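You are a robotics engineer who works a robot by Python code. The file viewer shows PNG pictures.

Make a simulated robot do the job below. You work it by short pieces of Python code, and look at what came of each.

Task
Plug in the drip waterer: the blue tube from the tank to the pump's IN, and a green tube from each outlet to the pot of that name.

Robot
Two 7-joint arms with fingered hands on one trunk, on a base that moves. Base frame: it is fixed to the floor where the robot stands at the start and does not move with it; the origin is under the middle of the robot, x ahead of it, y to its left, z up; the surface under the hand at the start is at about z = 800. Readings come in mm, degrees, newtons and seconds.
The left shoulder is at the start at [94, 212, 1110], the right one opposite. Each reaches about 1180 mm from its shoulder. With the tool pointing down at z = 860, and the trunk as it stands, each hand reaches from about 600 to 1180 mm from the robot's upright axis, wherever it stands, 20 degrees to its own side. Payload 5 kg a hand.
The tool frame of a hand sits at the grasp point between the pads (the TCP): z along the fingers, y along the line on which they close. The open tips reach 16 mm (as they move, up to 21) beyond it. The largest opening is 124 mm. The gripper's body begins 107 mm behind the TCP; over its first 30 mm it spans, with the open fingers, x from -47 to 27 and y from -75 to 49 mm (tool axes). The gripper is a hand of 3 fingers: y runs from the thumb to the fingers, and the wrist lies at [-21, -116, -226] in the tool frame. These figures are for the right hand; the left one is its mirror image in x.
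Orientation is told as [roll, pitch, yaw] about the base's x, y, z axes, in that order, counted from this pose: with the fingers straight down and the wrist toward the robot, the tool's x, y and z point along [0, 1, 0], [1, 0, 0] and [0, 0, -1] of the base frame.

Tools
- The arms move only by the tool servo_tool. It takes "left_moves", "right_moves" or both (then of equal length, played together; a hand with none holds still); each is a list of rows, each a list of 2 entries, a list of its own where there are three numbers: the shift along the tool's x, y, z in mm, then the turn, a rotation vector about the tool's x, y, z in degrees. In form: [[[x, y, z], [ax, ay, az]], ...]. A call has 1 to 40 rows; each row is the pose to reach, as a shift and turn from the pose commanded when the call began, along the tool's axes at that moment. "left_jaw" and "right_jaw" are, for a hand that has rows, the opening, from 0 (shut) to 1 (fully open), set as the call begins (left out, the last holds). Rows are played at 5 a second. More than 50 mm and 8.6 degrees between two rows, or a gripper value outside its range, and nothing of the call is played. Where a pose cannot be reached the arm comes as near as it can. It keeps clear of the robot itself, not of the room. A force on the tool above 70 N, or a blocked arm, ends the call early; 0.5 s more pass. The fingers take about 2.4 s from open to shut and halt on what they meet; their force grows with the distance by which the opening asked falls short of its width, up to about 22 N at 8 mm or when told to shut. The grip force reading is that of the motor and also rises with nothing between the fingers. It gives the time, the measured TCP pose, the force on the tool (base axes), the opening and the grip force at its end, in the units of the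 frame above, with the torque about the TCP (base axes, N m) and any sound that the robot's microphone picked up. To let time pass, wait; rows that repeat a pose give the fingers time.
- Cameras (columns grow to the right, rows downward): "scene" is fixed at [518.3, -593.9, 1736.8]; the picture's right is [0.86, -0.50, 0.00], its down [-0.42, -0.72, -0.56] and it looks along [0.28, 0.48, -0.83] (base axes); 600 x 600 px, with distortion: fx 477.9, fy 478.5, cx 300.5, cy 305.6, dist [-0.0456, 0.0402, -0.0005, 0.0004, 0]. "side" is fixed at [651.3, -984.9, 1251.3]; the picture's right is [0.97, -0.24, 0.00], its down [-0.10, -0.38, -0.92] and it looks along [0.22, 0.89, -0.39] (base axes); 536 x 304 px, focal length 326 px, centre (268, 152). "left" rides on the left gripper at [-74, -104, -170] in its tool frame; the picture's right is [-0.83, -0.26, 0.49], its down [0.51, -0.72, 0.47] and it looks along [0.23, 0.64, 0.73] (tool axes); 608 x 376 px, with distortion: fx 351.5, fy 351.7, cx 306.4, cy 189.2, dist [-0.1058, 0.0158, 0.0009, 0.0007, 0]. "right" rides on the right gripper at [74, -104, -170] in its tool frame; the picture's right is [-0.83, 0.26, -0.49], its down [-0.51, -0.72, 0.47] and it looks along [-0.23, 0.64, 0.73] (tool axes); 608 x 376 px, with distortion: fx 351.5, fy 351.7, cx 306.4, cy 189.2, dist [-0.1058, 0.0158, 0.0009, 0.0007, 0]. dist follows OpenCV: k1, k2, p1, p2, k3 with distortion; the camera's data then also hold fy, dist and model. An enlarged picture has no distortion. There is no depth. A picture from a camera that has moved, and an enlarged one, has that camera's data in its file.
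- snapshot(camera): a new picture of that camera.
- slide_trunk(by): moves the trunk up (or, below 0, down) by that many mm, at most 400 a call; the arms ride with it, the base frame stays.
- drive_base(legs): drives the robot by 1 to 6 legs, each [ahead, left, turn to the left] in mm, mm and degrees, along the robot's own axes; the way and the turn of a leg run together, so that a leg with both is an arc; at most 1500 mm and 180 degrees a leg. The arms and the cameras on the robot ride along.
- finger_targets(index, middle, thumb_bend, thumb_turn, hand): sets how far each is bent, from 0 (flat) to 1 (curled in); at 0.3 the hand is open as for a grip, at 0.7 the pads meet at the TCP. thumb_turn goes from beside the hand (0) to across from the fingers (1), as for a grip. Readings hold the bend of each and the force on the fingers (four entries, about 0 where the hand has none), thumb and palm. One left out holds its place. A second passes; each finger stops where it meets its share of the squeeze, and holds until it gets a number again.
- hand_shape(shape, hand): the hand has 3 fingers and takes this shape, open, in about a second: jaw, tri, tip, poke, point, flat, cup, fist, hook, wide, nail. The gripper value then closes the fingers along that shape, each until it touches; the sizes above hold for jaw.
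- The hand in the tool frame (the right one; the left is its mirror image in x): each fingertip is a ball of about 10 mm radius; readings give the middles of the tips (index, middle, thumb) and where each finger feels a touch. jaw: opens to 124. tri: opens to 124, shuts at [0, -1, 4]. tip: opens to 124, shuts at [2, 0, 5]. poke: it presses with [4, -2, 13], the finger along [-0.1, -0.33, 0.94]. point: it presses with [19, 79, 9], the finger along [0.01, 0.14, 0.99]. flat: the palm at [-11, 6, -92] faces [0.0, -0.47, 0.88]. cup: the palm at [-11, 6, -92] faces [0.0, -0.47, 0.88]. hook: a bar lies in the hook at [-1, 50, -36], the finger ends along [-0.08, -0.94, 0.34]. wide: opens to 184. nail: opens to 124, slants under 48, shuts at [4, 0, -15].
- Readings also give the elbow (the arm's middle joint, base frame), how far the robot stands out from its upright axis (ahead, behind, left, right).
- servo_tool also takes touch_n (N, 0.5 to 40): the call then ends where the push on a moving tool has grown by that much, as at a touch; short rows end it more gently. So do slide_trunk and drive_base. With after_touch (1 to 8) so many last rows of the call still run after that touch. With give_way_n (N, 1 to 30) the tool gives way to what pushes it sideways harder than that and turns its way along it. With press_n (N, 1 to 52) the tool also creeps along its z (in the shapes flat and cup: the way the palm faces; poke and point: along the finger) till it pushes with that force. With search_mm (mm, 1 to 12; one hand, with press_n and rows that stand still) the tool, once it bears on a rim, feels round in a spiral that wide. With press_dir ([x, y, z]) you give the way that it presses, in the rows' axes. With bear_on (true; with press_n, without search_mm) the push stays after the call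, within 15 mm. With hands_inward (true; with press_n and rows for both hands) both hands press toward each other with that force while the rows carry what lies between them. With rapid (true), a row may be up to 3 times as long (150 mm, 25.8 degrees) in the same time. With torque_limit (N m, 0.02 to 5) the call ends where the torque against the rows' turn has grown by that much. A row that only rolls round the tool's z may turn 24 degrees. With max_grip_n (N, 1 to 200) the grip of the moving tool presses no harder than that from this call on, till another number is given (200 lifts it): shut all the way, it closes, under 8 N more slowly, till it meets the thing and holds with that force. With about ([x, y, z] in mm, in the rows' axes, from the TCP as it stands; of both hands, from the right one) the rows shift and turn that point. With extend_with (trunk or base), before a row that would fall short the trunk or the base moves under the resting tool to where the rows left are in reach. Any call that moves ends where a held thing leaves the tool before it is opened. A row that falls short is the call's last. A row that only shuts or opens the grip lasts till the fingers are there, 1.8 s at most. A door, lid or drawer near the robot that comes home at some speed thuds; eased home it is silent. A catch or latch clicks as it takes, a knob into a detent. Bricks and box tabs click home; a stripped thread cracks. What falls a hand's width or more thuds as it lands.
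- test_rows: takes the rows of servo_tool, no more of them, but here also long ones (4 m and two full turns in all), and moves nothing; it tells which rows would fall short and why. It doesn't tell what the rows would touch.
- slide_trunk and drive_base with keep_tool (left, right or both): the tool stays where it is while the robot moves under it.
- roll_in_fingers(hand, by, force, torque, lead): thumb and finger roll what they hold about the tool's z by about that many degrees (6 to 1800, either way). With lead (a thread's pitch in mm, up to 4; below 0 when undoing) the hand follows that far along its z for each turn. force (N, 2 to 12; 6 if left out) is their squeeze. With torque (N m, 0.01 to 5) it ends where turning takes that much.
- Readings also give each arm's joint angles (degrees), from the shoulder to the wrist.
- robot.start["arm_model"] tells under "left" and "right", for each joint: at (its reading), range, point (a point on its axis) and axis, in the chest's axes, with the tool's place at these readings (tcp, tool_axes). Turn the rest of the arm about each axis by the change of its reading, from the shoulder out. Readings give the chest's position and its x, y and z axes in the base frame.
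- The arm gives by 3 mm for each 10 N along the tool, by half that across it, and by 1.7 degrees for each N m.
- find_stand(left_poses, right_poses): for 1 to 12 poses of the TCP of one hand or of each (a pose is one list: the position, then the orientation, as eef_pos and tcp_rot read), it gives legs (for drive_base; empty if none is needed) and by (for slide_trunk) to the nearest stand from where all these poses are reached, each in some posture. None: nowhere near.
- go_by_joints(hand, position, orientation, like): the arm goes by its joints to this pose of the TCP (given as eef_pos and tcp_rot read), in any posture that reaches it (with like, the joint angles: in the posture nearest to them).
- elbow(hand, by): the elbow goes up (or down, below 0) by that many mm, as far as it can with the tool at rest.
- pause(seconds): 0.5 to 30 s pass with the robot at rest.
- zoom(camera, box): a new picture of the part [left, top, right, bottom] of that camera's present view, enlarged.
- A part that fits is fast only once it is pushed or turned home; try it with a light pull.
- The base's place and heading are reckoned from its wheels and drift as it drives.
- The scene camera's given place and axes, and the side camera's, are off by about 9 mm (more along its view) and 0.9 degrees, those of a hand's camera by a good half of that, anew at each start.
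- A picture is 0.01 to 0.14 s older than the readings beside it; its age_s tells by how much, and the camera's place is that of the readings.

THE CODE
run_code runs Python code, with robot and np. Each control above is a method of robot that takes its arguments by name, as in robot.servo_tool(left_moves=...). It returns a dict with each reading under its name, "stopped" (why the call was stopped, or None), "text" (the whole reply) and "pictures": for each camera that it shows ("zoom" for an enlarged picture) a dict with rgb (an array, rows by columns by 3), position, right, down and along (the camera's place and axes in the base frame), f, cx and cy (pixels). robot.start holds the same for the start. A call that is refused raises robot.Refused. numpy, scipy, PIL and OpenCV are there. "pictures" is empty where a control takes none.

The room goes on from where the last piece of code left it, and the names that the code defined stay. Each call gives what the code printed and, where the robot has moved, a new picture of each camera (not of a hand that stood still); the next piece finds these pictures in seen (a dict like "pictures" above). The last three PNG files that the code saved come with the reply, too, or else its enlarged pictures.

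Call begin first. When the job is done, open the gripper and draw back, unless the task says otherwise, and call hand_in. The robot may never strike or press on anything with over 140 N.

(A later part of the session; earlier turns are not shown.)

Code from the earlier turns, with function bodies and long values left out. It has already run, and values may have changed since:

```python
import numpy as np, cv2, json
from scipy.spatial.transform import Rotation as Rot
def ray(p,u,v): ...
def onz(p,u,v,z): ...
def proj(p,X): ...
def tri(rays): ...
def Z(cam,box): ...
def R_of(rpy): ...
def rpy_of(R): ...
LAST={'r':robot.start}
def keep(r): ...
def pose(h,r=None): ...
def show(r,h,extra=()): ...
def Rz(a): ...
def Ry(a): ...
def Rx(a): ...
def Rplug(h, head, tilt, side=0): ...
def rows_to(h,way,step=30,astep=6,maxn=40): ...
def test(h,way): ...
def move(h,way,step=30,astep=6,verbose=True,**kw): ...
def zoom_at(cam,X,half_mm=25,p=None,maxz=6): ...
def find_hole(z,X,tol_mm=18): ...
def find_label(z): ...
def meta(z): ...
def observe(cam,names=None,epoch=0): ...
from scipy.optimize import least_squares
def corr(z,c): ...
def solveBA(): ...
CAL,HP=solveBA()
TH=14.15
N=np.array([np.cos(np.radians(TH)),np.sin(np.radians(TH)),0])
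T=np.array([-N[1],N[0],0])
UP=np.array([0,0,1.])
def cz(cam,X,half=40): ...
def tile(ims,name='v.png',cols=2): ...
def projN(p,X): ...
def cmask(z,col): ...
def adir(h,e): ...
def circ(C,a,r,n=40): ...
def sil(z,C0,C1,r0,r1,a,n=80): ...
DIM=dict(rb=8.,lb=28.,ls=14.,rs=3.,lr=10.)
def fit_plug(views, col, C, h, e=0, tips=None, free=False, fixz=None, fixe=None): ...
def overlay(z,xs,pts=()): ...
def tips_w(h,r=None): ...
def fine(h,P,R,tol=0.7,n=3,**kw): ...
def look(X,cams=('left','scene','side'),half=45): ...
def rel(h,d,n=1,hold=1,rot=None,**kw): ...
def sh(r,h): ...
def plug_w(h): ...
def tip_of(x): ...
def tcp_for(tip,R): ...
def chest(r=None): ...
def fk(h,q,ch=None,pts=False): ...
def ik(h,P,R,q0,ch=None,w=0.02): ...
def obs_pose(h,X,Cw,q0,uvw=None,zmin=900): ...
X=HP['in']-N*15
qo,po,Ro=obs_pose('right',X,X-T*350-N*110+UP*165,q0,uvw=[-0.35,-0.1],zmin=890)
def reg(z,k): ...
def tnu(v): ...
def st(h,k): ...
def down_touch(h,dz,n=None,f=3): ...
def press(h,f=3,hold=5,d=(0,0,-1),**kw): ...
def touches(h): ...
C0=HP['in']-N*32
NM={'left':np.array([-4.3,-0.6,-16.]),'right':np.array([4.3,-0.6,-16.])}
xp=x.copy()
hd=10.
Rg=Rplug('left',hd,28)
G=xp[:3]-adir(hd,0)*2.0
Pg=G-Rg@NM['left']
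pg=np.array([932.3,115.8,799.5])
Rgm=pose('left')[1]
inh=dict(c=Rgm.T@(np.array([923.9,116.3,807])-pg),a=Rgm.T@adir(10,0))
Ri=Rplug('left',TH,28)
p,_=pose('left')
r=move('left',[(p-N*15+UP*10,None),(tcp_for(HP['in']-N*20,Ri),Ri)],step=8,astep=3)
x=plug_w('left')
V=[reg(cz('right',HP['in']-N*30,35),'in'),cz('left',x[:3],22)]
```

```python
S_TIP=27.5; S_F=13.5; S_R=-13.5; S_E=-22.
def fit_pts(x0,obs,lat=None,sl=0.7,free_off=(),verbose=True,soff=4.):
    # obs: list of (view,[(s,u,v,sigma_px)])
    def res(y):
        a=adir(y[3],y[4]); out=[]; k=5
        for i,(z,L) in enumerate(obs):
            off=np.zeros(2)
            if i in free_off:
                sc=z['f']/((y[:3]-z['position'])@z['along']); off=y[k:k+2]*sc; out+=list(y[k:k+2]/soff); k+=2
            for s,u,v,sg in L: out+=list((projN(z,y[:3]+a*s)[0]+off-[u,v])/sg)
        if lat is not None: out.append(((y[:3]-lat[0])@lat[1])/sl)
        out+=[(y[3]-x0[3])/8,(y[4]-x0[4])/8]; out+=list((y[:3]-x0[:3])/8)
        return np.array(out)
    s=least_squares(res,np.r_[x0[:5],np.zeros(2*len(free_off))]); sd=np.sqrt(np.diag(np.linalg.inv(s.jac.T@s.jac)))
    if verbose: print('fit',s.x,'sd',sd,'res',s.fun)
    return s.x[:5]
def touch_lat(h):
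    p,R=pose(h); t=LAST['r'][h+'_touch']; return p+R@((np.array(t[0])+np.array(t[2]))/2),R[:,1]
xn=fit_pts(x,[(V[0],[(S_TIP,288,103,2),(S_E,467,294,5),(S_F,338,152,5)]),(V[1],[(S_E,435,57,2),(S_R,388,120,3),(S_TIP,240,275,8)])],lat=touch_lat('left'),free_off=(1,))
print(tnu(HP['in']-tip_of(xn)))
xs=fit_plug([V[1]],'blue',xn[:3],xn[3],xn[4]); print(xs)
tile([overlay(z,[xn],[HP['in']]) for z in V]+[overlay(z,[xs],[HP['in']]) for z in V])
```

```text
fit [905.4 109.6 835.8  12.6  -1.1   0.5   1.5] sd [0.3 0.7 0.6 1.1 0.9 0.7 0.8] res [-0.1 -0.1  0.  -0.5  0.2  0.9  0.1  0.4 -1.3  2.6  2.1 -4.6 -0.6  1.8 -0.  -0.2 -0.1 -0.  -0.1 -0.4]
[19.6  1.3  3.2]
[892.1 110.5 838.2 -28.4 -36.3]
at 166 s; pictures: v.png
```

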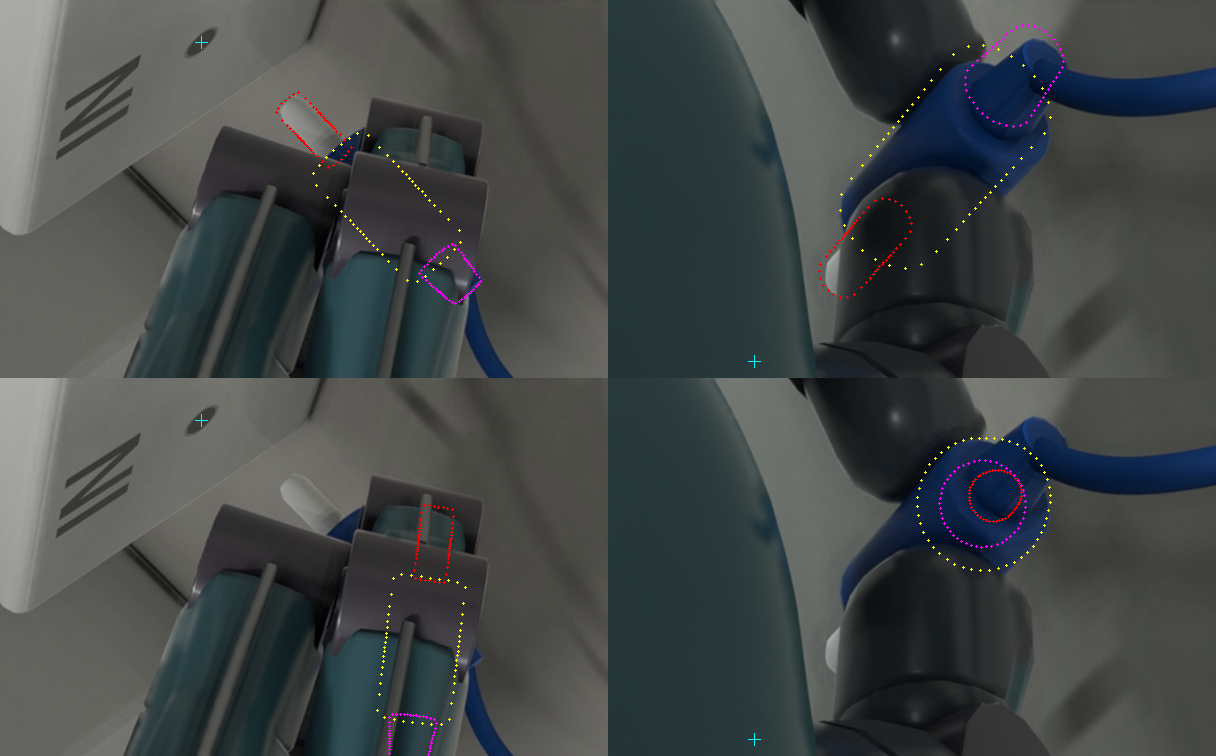

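```python
DIM.update(lb=26.5,lr=9.5); S_TIP=27.25; S_F=13.25; S_R=-13.25; S_E=-22.75
def set_inh(h,x):
    p,R=pose(h); inh['c']=R.T@(x[:3]-p); inh['a']=R.T@adir(x[3],x[4])
def align(h,k,gap,n=5,fix_dir=True,**kw):
    x=plug_w(h); p,R=pose(h); a=adir(x[3],x[4]); rv=np.cross(a,N) if fix_dir else np.zeros(3)
    rv=rv/max(np.linalg.norm(rv),1e-9)*np.arcsin(min(1,np.linalg.norm(rv)))
    Rn=Rot.from_rotvec(rv).as_matrix()@R
    r=rel(h,tcp_for(HP[k]-N*gap,Rn)-p,n=n,rot=np.degrees(rv),**kw); st(h,k); return r
set_inh('left',xn)
align('left','in',3.5,touch_n=3)
x=plug_w('left')
V=[reg(cz('right',HP['in']-N*15,25),'in')]
qo2,po2,Ro2=obs_pose('right',X,X-T*230+N*20+UP*300,np.array(LAST['r']['right_joint angles']),uvw=[-0.35,-0.2],zmin=960)
print(test('right',[(po2,Ro2)]))
tile([z['rgb'] for z in V]+[overlay(z,[x],[HP['in']]) for z in V])
```

```text
gap [ 3.   0.6 -0.4] F [-0.1 -0.1 -0.1] g 8.8 8.8 w 7.7 touch [[-1.9, 4.8, -8.4], None, [-0.2, -9.6, -7.5]]  []
q [130.8  23.2 -94.3  51.6 136.7 -93.8  94.7] tcp [ 870.2   -9.9 1007.6] [-20.   77.4 -82.3] cam [1011.4 -100.3 1138.4] uv [183.5 118.9] elbow [ 546.5 -366.8 1152. ] wrist [ 952.2 -189.3 1168.3]
every row is in reach
right fingertips at the last pose, as now bent (base frame): [[869.0, -10.0, 981.0], [885.0, -64.0, 1023.0], [868.0, -1.0, 1031.0]]
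at 168 s; pictures: scene, left, side, v.png
```

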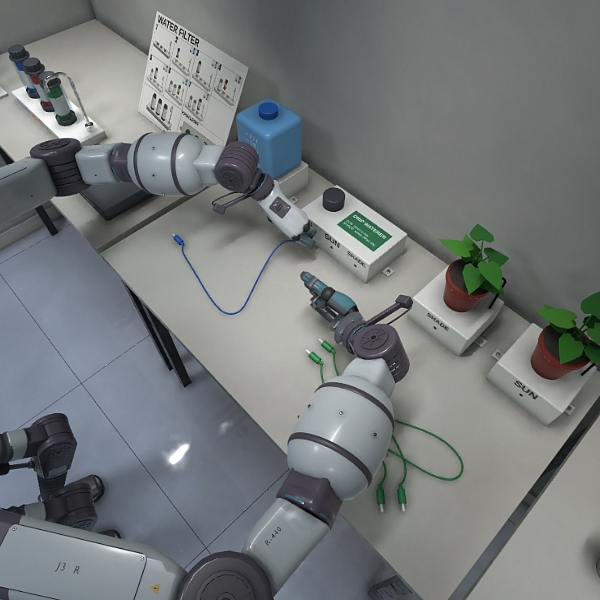

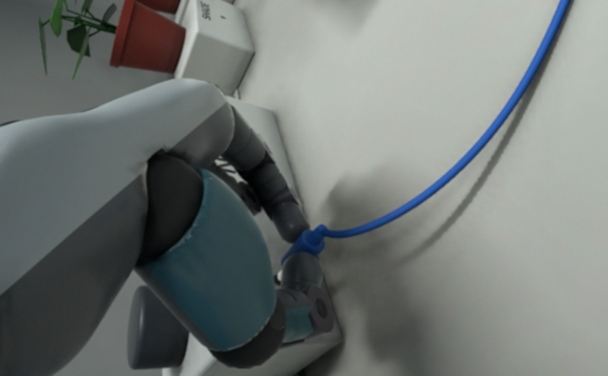

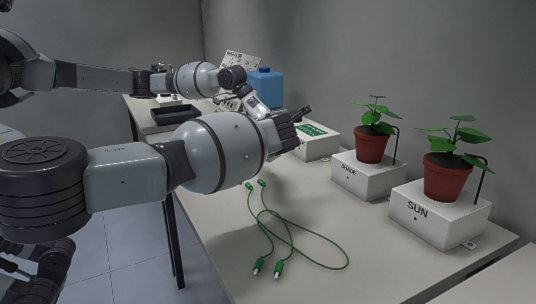

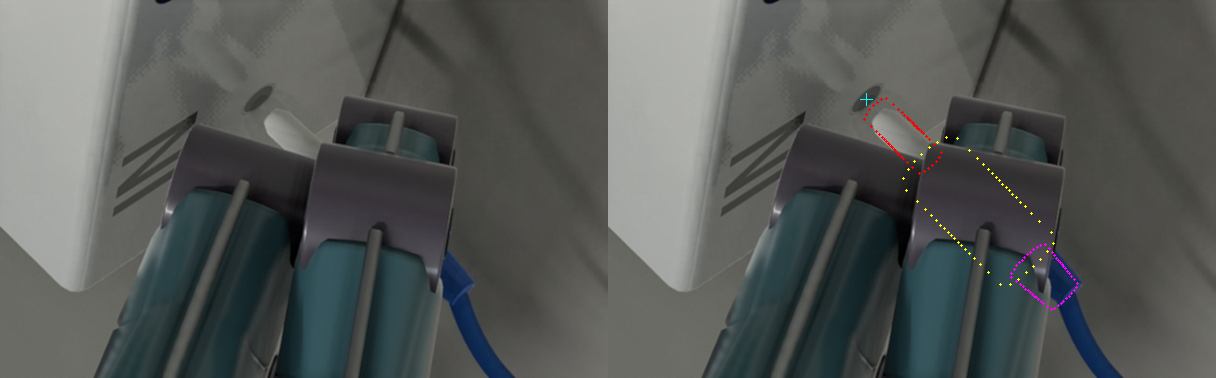

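```python
vl=cz('left',HP['in']-N*5,18)
pr,_=pose('right')
move('right',[(pr+[0,0,60],None),(po2,Ro2)],step=20,astep=4)
vh=cz('right',HP['in']-N*15,25)
vs=cz('side',HP['in']-N*15,25)
tile([vl['rgb'],vh['rgb'],overlay(vl,[x],[HP['in']]),overlay(vh,[x],[HP['in']]),vs['rgb']])
```

```text
right at [ 870.5  -10.7 1005.9] [-20.0, 77.6, -82.2] err [ 0.3 -0.8 -1.7] 0.2 stop None F [-0.9, -0.4, 0.3] w 29.5 elbow [544.6, -368.2, 1147.9]
at 171 s; pictures: scene, right, side, v.png
```

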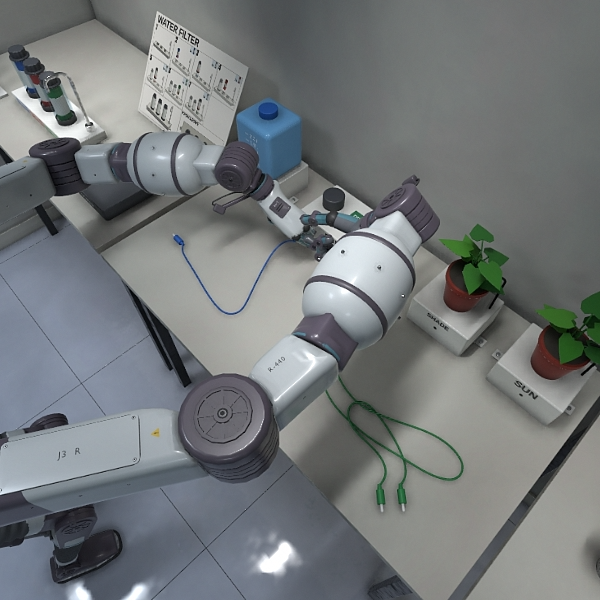

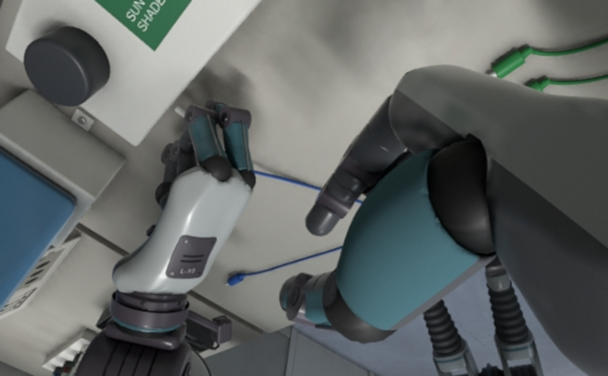

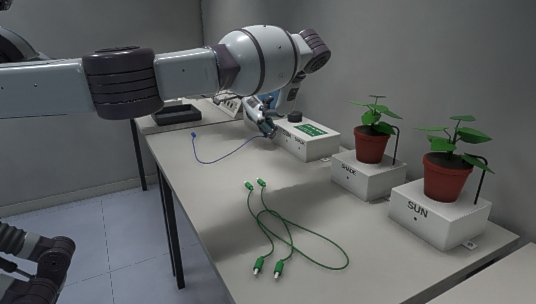

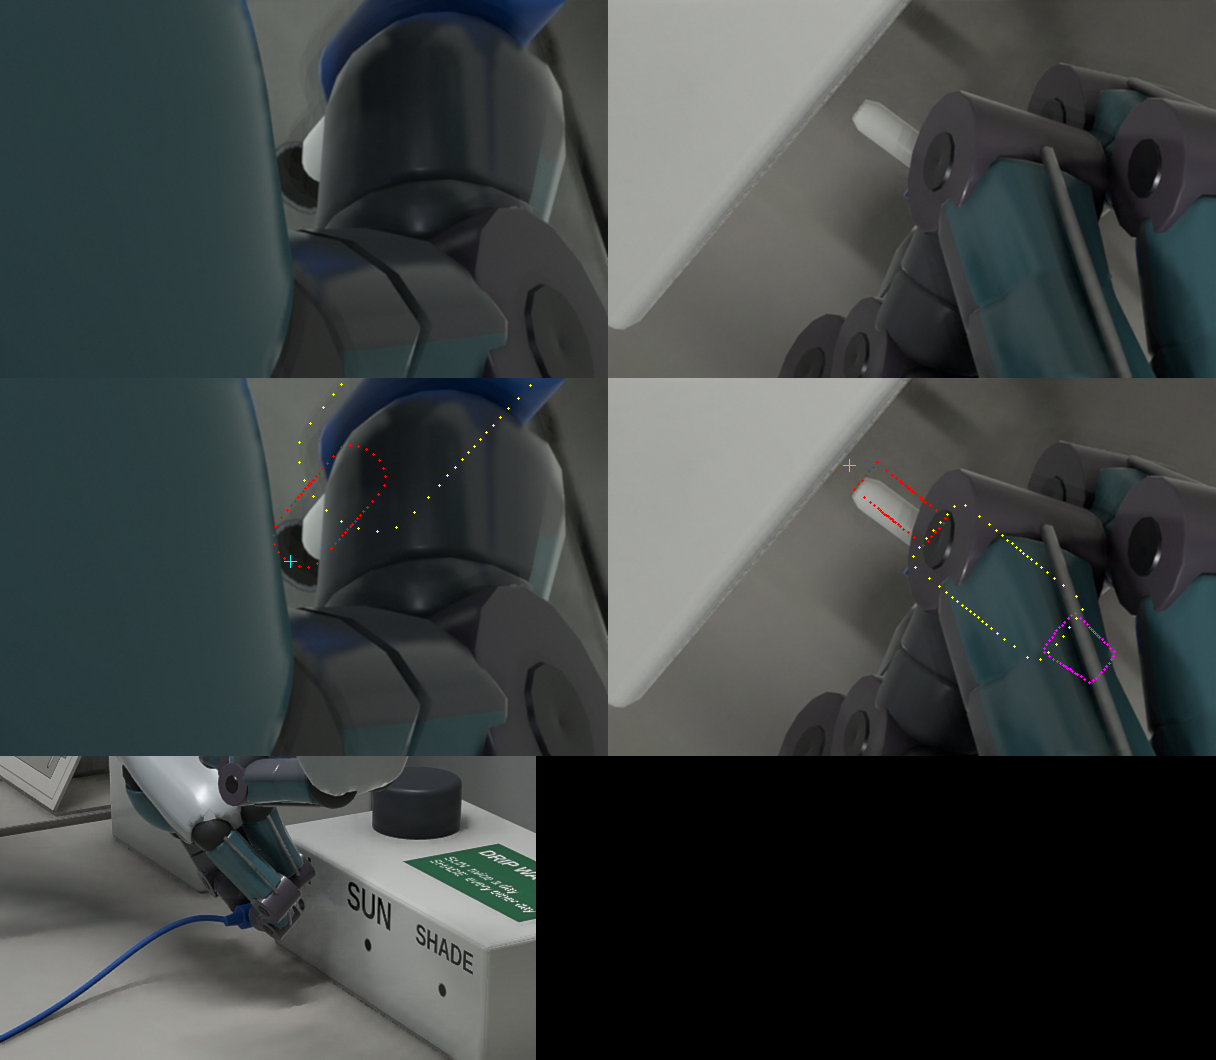

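```python
def regm(z,k,uv):
    d=np.array(uv)-projN(z,HP[k])[0]; q=dict(z); q['cx']=z['cx']+d[0]; q['cy']=z['cy']+d[1]; return q
def tipfit(k,obs):
    # obs: (view, hole uv, tip uv)
    X,e=tri([ray(regm(z,k,hu),*tu) for z,hu,tu in obs]); print('tip->hole',tnu(HP[k]-X),e); return X
Xt=tipfit('in',[(V[0],(258,99),(272,119)),(vl,(305,178),(327,160))])
e=HP['in']-Xt
x2n=x.copy(); x2n[:3]+=Xt-tip_of(x); set_inh('left',x2n)
r=rel('left',T*(e@T)+UP*e[2])
move('right',[(pr+[0,0,60],Ro),(pr,Ro)],step=20,astep=4)
ims=[]
for i in range(4):
    r=rel('left',N*2,n=2,hold=3,touch_n=3); st('left','in')
    ims.append(cz('right',HP['in']-N*15,25)['rgb'])
    if r['stopped'] or np.linalg.norm(r['left_mean force'])>2.5: break
ims.append(cz('left',HP['in']-N*15,22)['rgb'])
tile(ims)
```

```text
tip->hole [ 4.6 -0.7 -0.2] [0.36, 0.36]
right at [830.5 -78.8 934.7] [113.0, 71.1, 36.2] err [-1.7  0.7  1.2] 0.3 stop None F [-0.1, -0.8, 0.3] w 29.5 elbow [446.1, -529.2, 1040.3]
gap [ 2.7 -0.1 -0.3] F [0.2 0.1 0.1] g 9.1 8.9 w 7.4 touch [[-1.5, 4.9, -7.9], None, [-1.0, -8.6, -8.0]]  []
gap [-0.3  0.1  1.4] F [ 0.2 -0.2 -0.3] g 9.2 8.9 w 7.4 touch [[-1.2, 5.4, -8.2], None, [-0.8, -8.2, -7.2]]  []
gap [-1.4 -1.   1.4] F [-0.3  1.4 -0.4] g 7.8 9.3 w 7.6 touch [[-1.6, 5.0, -7.4], None, [-0.1, -8.2, -7.4]]  []
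gap [-2.7 -1.6  1.1] F [-1.7  0.2 -0.7] g 8.8 9.2 w 6.3 touch [[-1.6, 5.1, -8.1], None, [0.2, -9.2, -7.2]]  []
at 179 s; pictures: scene, right, left, side, v.png
```

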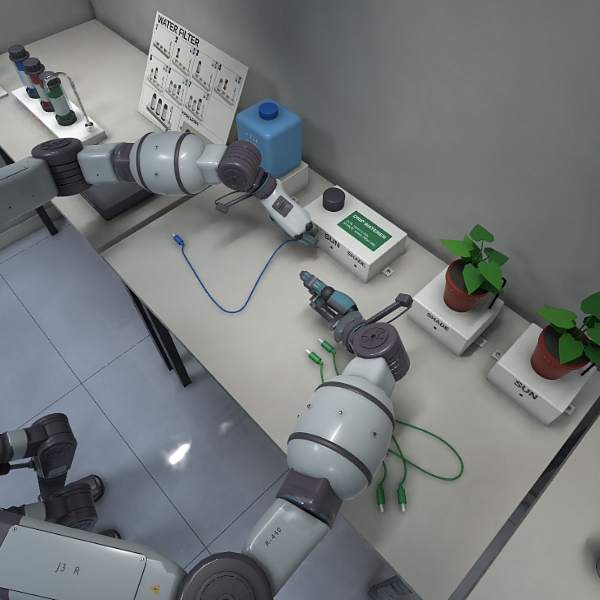

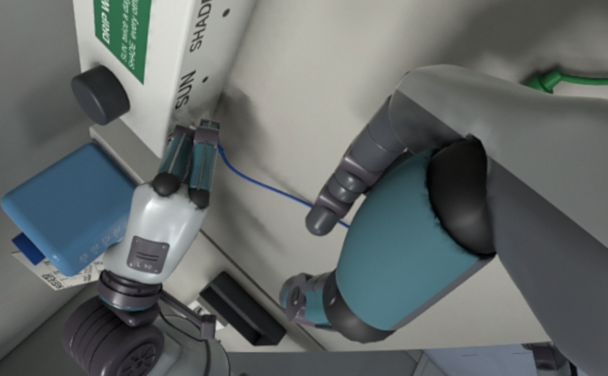

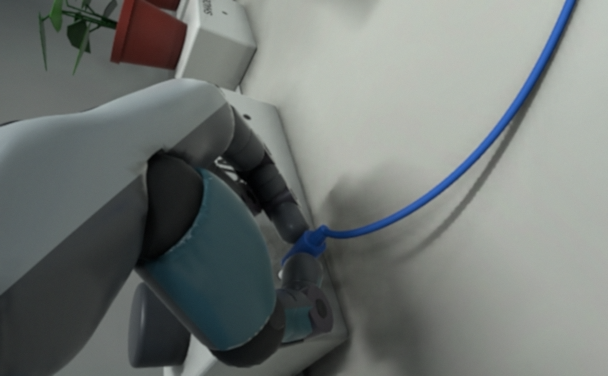

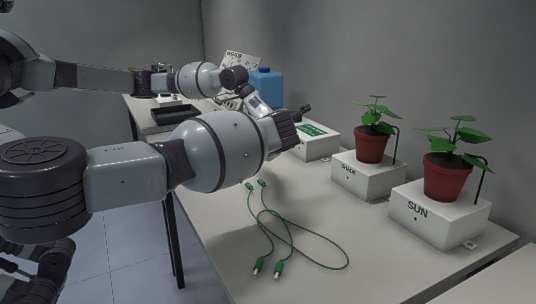

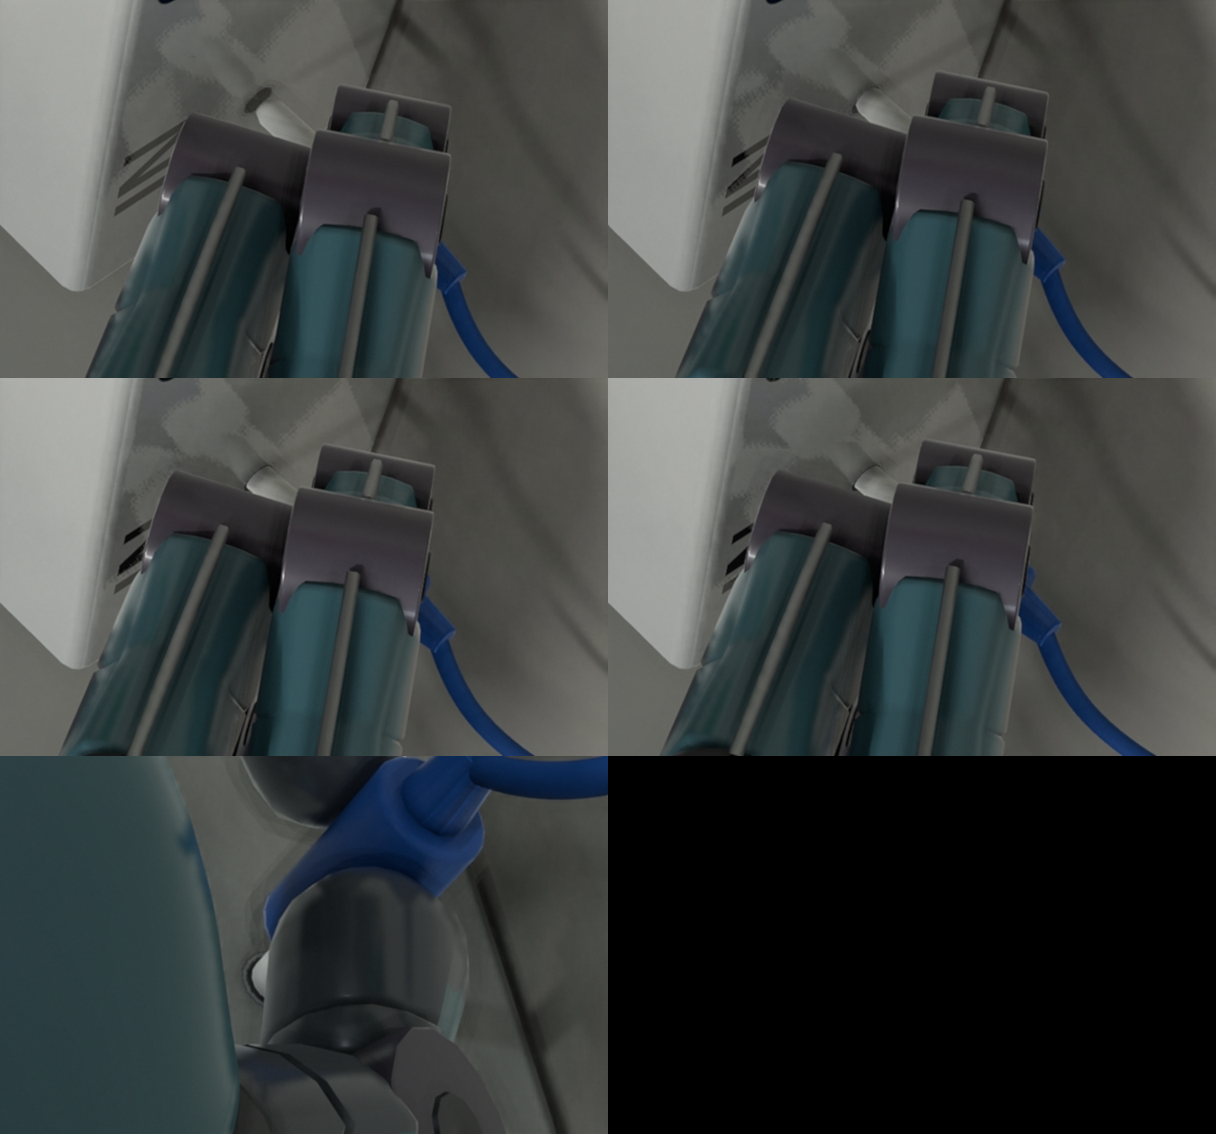

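```python
ims=[]
for i in range(5):
    r=rel('left',N*1.5,n=2,hold=3); st('left','in'); print('   mid',r['left_finger forces'][1])
    F=tnu(np.array(r['left_mean force']))
    if r['stopped'] or abs(F[0])>7 or np.linalg.norm(F[1:])>3 or r['left_finger forces'][1]>1: break
ims=[cz('right',HP['in']-N*15,25)['rgb'],cz('left',HP['in']-N*15,22)['rgb']]
tile(ims)
```

```text
gap [-3.9 -2.2  0.3] F [-3.1  1.2 -1.2] g 17.6 19.5 w 5.9 touch [[-2.1, 4.9, -7.4], None, [-0.3, -9.2, -5.6]]  []
   mid 0.1
gap [-5.5 -1.  -0.2] F [-4.4  1.8  0.2] g 17.7 19.6 w 6.3 touch [[-1.9, 5.9, -7.4], None, [0.4, -8.5, -6.2]]  []
   mid 0.1
gap [-6.4 -1.  -0.7] F [-4.7  2.2 -0.7] g 17.2 20.5 w 6.1 touch [[-1.9, 5.2, -6.1], None, [-0.6, -8.6, -5.4]]  []
   mid 0.0
gap [-6.6 -0.9 -0.6] F [-5.9  3.   0.3] g 17.5 21.3 w 6.1 touch [[-2.2, 5.6, -6.8], None, [0.0, -8.8, -5.3]]  []
   mid 0.0
at 183 s; pictures: scene, left, side, v.png
```

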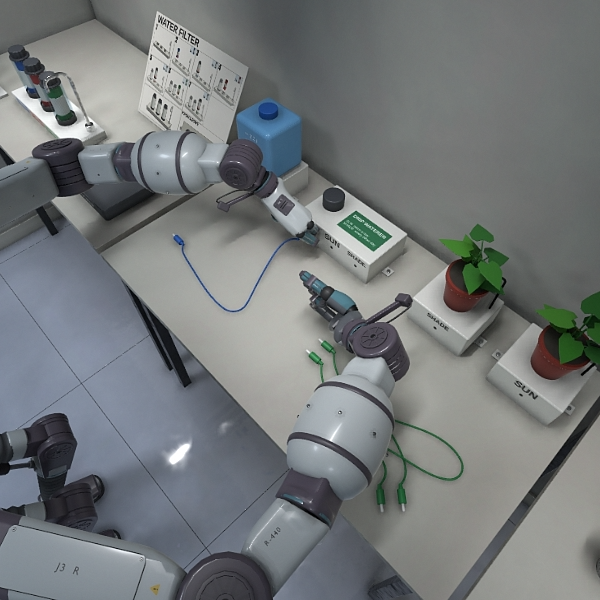

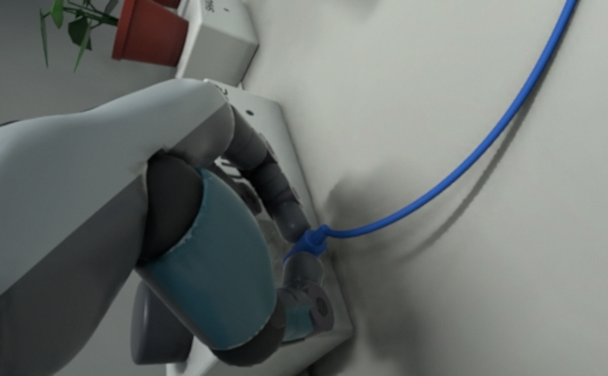

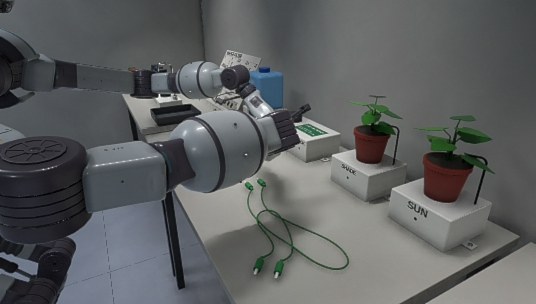

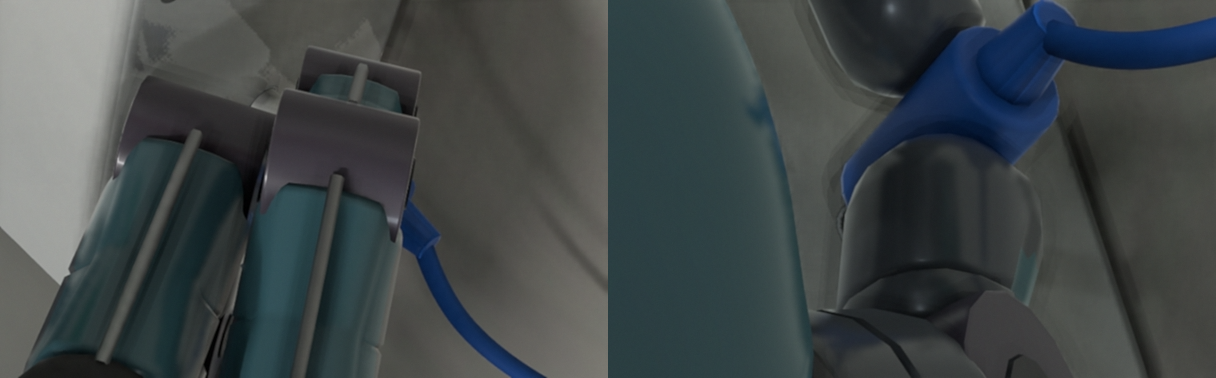

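```python
def push(h,k,steps=8,d=1.5,fmax=16):
    for i in range(steps):
        F=tnu(np.array(LAST['r'].get(h+'_mean force',[0,0,0])))
        r=rel(h,N*d+T*0.2*F[1]+UP*0.2*F[2],n=2,hold=3); st(h,k)
        F=tnu(np.array(r.get(h+'_mean force',r[h+'_ft_force'])))
        if r[h+'_finger forces'][1]>0.5: print('   mid',r[h+'_finger forces'][1])
        if r['stopped'] or abs(F[0])>fmax or np.linalg.norm(F[1:])>6 or r[h+'_finger forces'][1]>1.5: break
    return r
r=push('left','in',7)
print(r['text'][-400:])
tile([cz('right',HP['in']-N*15,25)['rgb'],cz('left',HP['in']-N*15,22)['rgb']])
```

```text
gap [-7.6 -1.9 -0.3] F [-7.8  2.5  0.5] g 18.2 21.3 w 6.1 touch [[-2.2, 5.7, -6.5], None, [0.1, -8.5, -6.0]]  []
gap [-9.1 -0.3 -1.4] F [-9.8  2.6  0.8] g 18.2 21.4 w 5.5 touch [[-3.7, 5.4, -6.5], None, [-1.0, -9.2, -6.3]]  []
gap [-11.5  -2.1  -0.9] F [-9.   1.3 -0.2] g 18.2 20.0 w 5.5 touch [[-2.9, 5.6, -6.7], [25.5, 29.9, -32.5], [-0.8, -9.4, -6.8]]  []
   mid 0.7
gap [-11.7  -2.   -0.9] F [-11.7   2.1  -0.1] g 18.1 21.1 w 5.6 touch [[-2.8, 4.7, -7.0], [24.3, 30.2, -32.1], [-1.0, -8.9, -6.7]]  []
   mid 0.8
gap [-13.1  -2.1  -1.4] F [-14.8   1.9  -0.7] g 18.0 21.0 w 5.6 touch [[-3.1, 5.4, -6.5], [24.4, 30.0, -31.6], [-1.6, -8.5, -6.6]]  []
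   mid 5.7
les: [113.7, 46.1, -83.6, 79.1, 142.5, -61.9, 82.4]
right_elbow: [446.1, -529.2, 1040.3]
left joints allow a turn about the tool's z of: [150.0, -230.0]
trunk travel left (down, up): [-299.0, 265.0]
robot x, y, heading: [3.2, 1.3, -0.1]
stands out: [969.0, 295.0, 566.0, 615.0]
chest position: [77.0, 0.1, 1119.0]
chest axes: [[0.8187, 0.0001, -0.5743], [0.0, 1.0, 0.0002], [0.5743, -0.0001, 0.8187]]
at 189 s; pictures: scene, left, side, v.png
```

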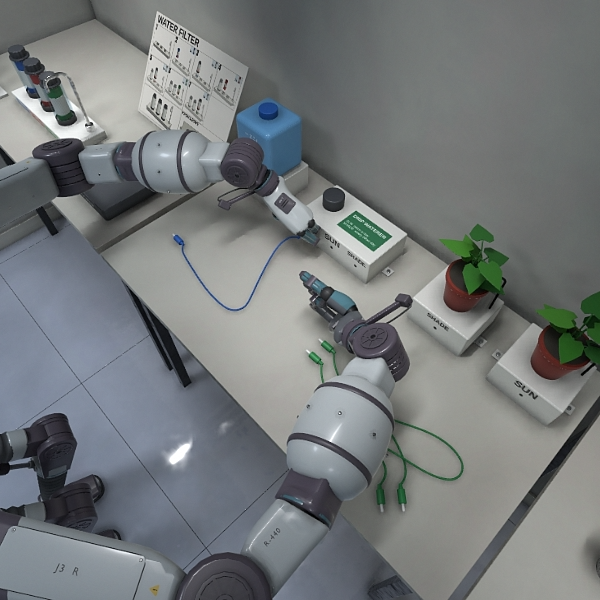

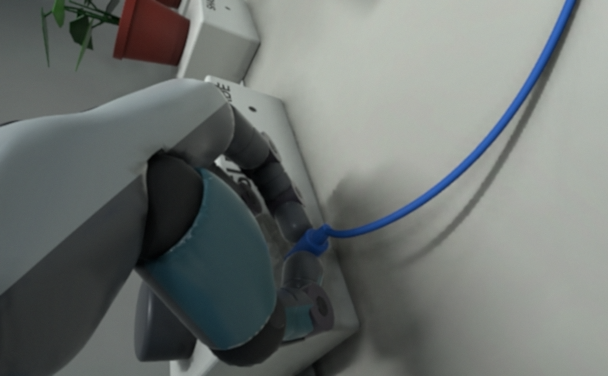

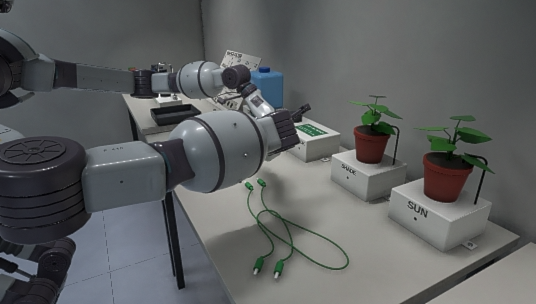

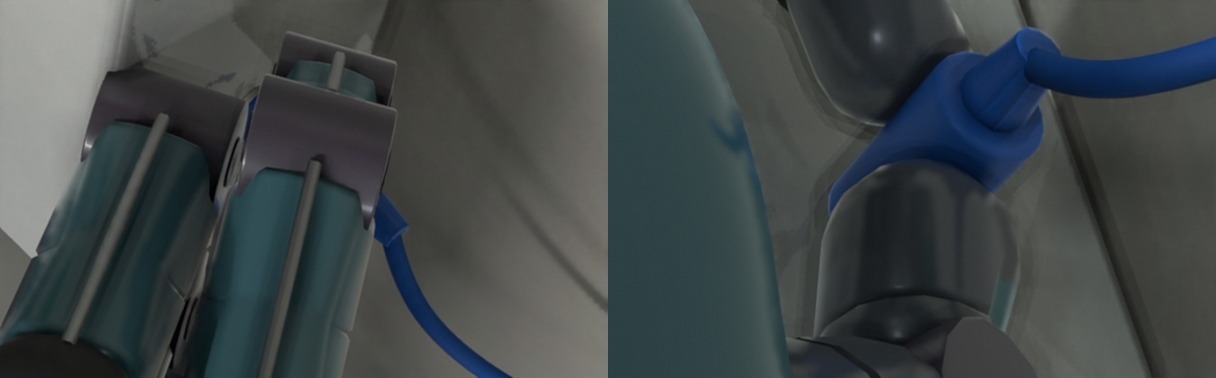

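```python
r=rel('left',-N*3,n=2,hold=3); st('left','in')
r=rel('left',[0,0,0],hold=5,left_jaw=26/124); sh(r,'left')
r=rel('left',-N*12+UP*30,n=6,touch_n=4); sh(r,'left')
xs=np.r_[HP['in']-N*S_F,TH,0]
v=cz('right',HP['in']-N*15,25); tile([v['rgb'],cz('left',HP['in']-N*15,22)['rgb'],overlay(v,[xs])])
```

```text
gap [-12.7  -2.5  -1.2] F [-6.6  0.4  1.9] g 17.6 19.4 w 5.0 touch [[-3.7, 6.1, -7.3], [25.5, 29.6, -31.9], [-0.3, -9.0, -7.2]]  []
t 193.3 None p [943.6, 118.4, 835.8] F [-2.22, 0.02, 0.24] w 27.2 g 0.1 [0.1, 2.5, 0.0, 0.1, 0.0, 0.0] tips [-4.2, 23.8, -14.9] [-3.2, -24.0, -16.3] touch [None, [25.2, 42.0, -31.1], None]
t 195.0 None p [934.9, 118.0, 865.3] F [0.2, 0.4, 0.6] w 27.2 g 0.0 [0.1, 0.1, 0.0, 0.1, 0.0, 0.0] tips [-4.2, 23.8, -14.9] [-3.2, -24.0, -16.3] touch None
at 195 s; pictures: scene, left, side, v.png
```

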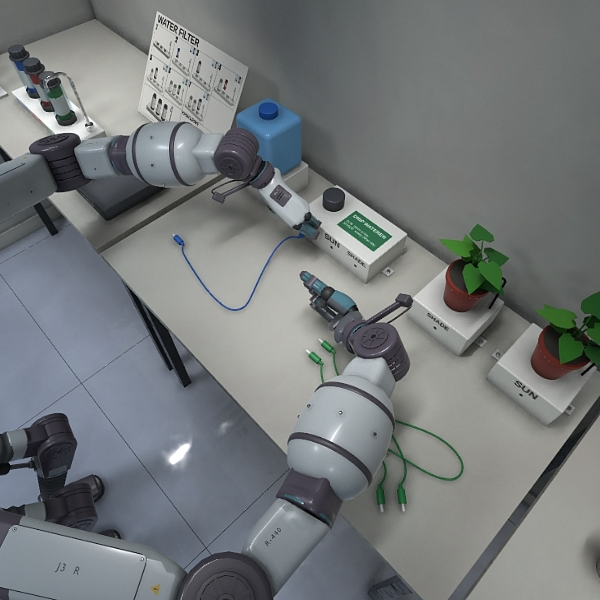

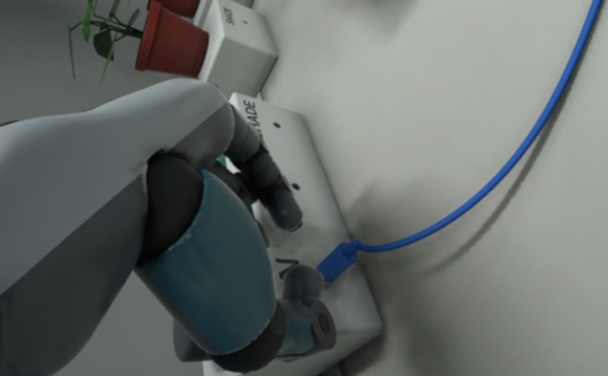

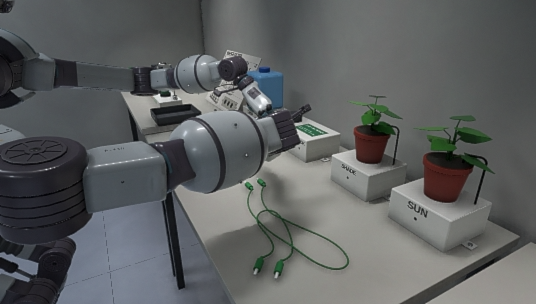

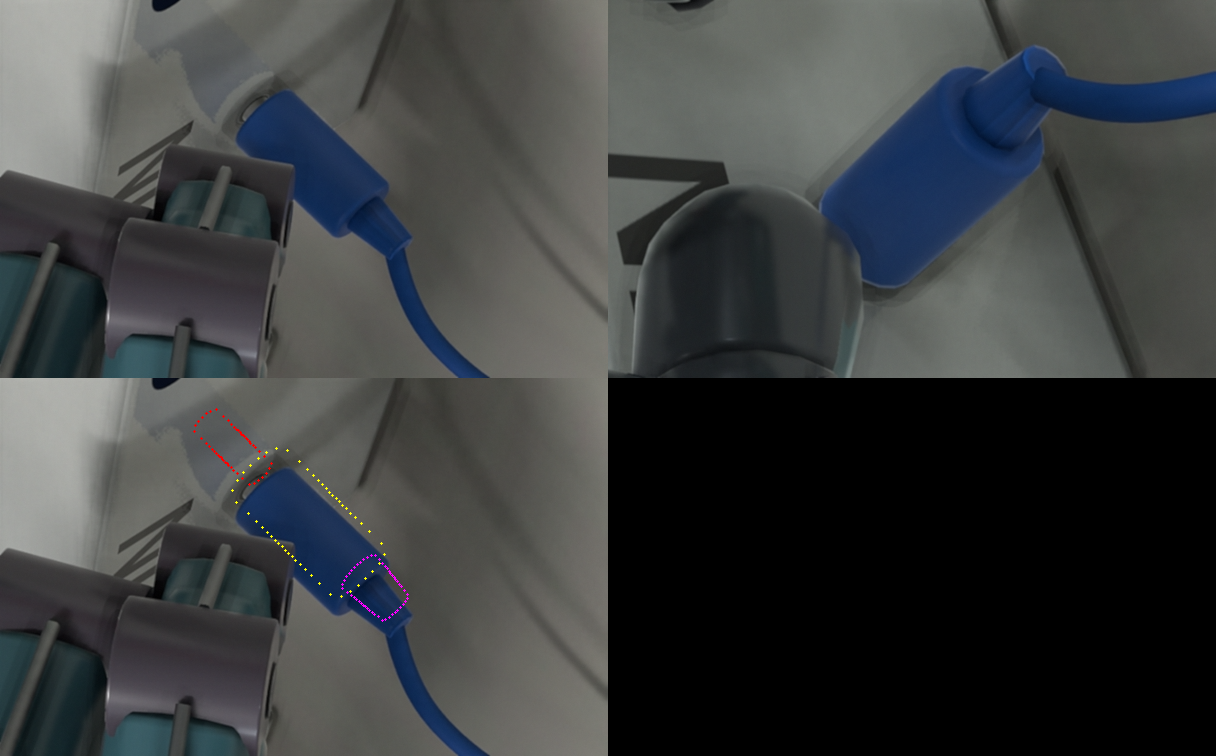

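```python
_,Rl=pose('left'); print(tnu(np.array([943.6,118.4,835.8])+Rl@np.array([-3,-1.5,-8])-HP['in']))
GP={'left':np.array([-4.3,-1.5,-13.]),'right':np.array([4.3,-1.5,-13.])}
R2=Rplug('left',TH,40); A=HP['in']+T*1.3+UP*1.3-N*(2.5+17.5); P2=A-R2@GP['left']
move('left',[(P2+UP*28-N*12,R2)],step=8,astep=3)
move('left',[(P2,R2)],step=4,touch_n=3)
v0=cz('left',HP['in']-N*15,22)
r=rel('left',[0,0,0],hold=8,left_jaw=0,max_grip_n=6); sh(r,'left')
r=rel('left',[0,0,0],hold=6,left_jaw=0,max_grip_n=200); sh(r,'left')
tile([v0['rgb'],cz('left',HP['in']-N*15,22)['rgb'],cz('right',HP['in']-N*15,25)['rgb']])
```

```text
[-14.5   0.    2.8]
left at [932.5 115.3 859.4] [39.9, 0.1, -75.6] err [ 1.2 -1.2 -1.3] 0.3 stop None F [1.3, -0.2, 0.5] w 27.2 elbow [457.7, 494.6, 980.0]
left at [941.8 121.4 833.5] [39.9, 0.1, -76.2] err [-1.1  2.   0.8] 0.4 stop None F [0.2, -0.7, 0.0] w 27.2 elbow [456.1, 492.2, 971.3]
t 201.5 None p [942.0, 121.0, 834.0] F [0.71, -1.13, 0.3] w 9.9 g 6.5 [4.9, 0.0, 0.0, 0.0, 3.3, 0.0] tips [-5.2, 14.8, -14.3] [-2.5, -16.2, -16.3] touch [[-3.3, 6.7, -11.9], None, [-5.2, -7.1, -14.8]]
t 203.1 None p [943.4, 121.7, 834.5] F [2.08, -0.61, 2.11] w 7.9 g 22.3 [18.5, 0.0, 0.0, 0.0, 17.6, 0.1] tips [-7.2, 13.6, -14.4] [-3.4, -14.8, -16.1] touch [[-4.3, 7.4, -10.1], None, [-0.9, -7.3, -9.9]]
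at 203 s; pictures: scene, left, side, v.png
```

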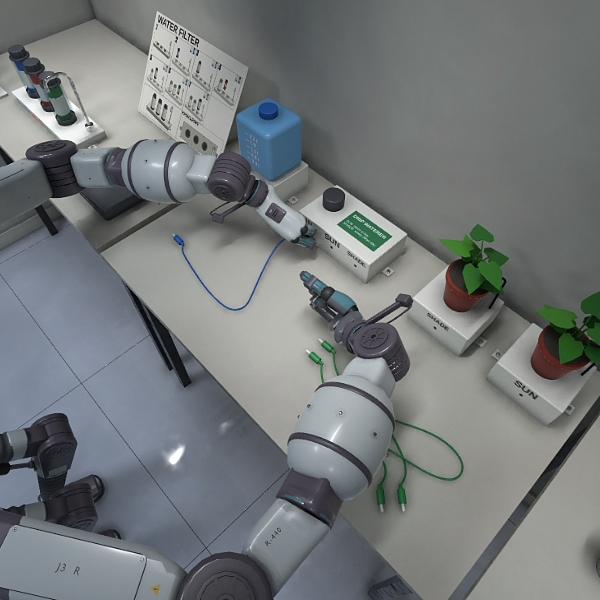

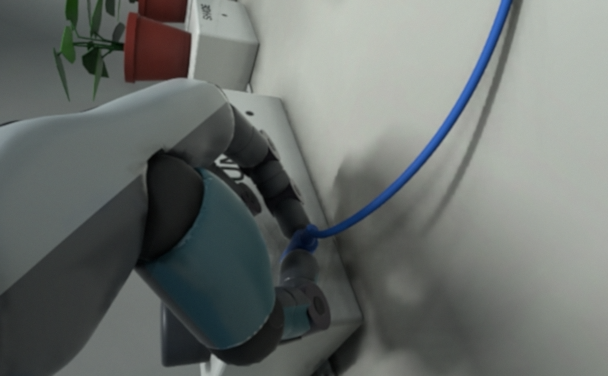

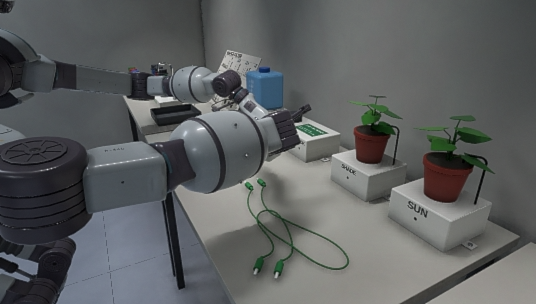

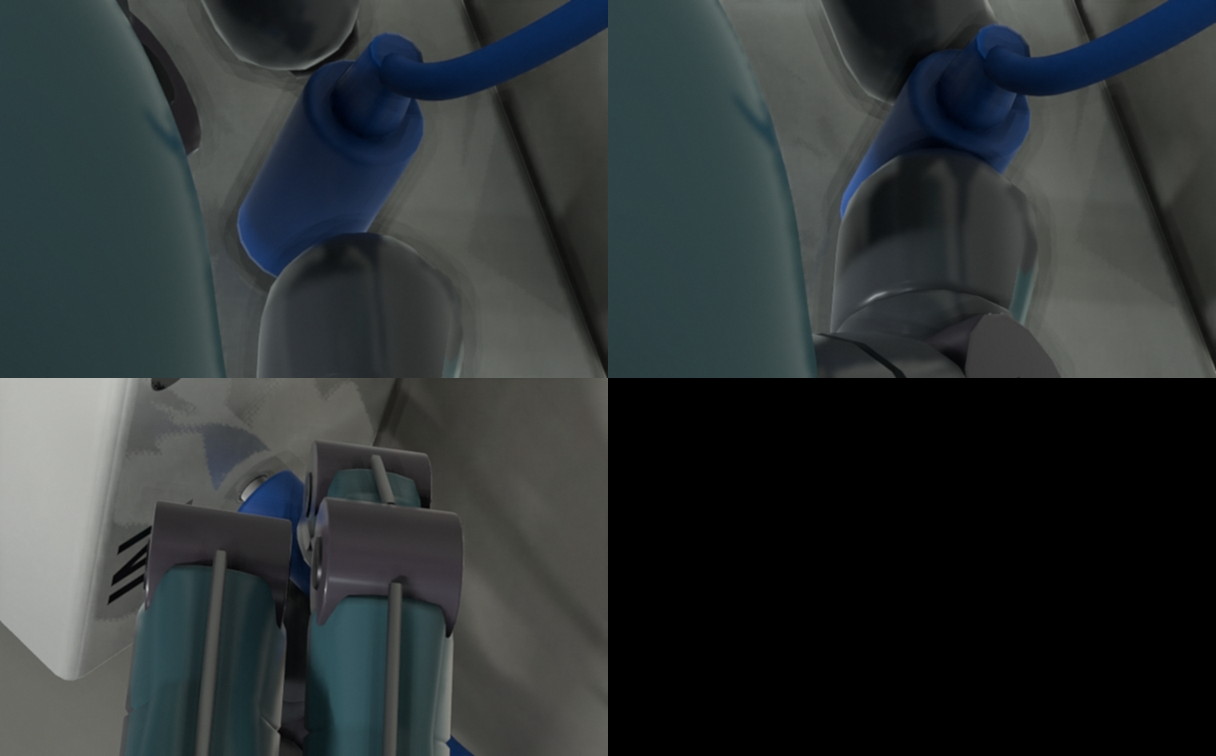

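```python
set_inh('left',np.r_[HP['in']-N*(S_F+3.5),TH,0])
ims=[]
for i in range(3):
    r=push('left','in',3,fmax=17); ims.append(cz('right',HP['in']-N*10,15)['rgb'])
    if abs(tnu(np.array(r['left_mean force']))[0])>17 or r['left_finger forces'][1]>1.5: break
print(r['text'][-300:])
tile(ims)
```

```text
gap [-10.5   0.    0. ] F [ 1.2 -0.9  2.8] g 18.7 18.0 w 7.9 touch [[-4.1, 7.5, -9.7], None, [-0.7, -7.4, -9.7]]  []
gap [-9.4  2.3  0.4] F [-4.5  0.9  0.9] g 21.2 21.3 w 7.8 touch [[-0.9, 7.3, -8.6], None, [-1.1, -7.5, -9.2]]  []
gap [-9.8  2.6  0.5] F [-6.6  0.1  2. ] g 21.7 21.5 w 8.0 touch [[-0.3, 7.0, -8.3], None, [-0.5, -7.3, -9.4]]  []
gap [-11.7   2.8  -0.7] F [-8.5  0.2  0.4] g 21.5 21.5 w 8.2 touch [[-1.4, 5.6, -9.0], None, [-2.6, -8.0, -9.4]]  []
gap [-11.8   2.7  -0.6] F [-8.6 -0.3  1.3] g 22.4 22.0 w 8.2 touch [[-1.1, 6.1, -9.5], None, [-2.5, -8.5, -8.6]]  []
gap [-13.7   1.9   0. ] F [-8.9  0.2 -0. ] g 21.5 21.6 w 8.2 touch [[-2.2, 6.0, -9.4], None, [-2.1, -8.5, -9.0]]  ['heard: snap']
gap [-14.    2.   -0.1] F [-12.8   0.4  -0.5] g 21.5 22.3 w 8.3 touch [[-2.3, 6.1, -8.8], None, [-2.0, -7.7, -8.8]]  []
gap [-14.6   2.8  -1.6] F [-12.5   1.3   0.8] g 21.4 22.2 w 8.0 touch [[-5.5, 5.7, -8.8], None, [-2.2, -8.0, -9.4]]  []
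gap [-14.9   2.8  -1.5] F [-16.5   1.2   0.5] g 21.7 22.9 w 8.0 touch [[-6.0, 6.3, -9.2], None, [-0.7, -8.5, -8.4]]  []
allow a turn about the tool's z of: [170.0, -250.0]
trunk travel left (down, up): [-297.0, 267.0]
robot x, y, heading: [3.2, 1.3, -0.1]
stands out: [965.0, 295.0, 582.0, 615.0]
chest position: [76.2, -1.1, 1118.6]
chest axes: [[0.8187, 0.0001, -0.5743], [0.0, 1.0, 0.0002], [0.5743, -0.0002, 0.8187]]
at 213 s; pictures: scene, left, side, v.png
```

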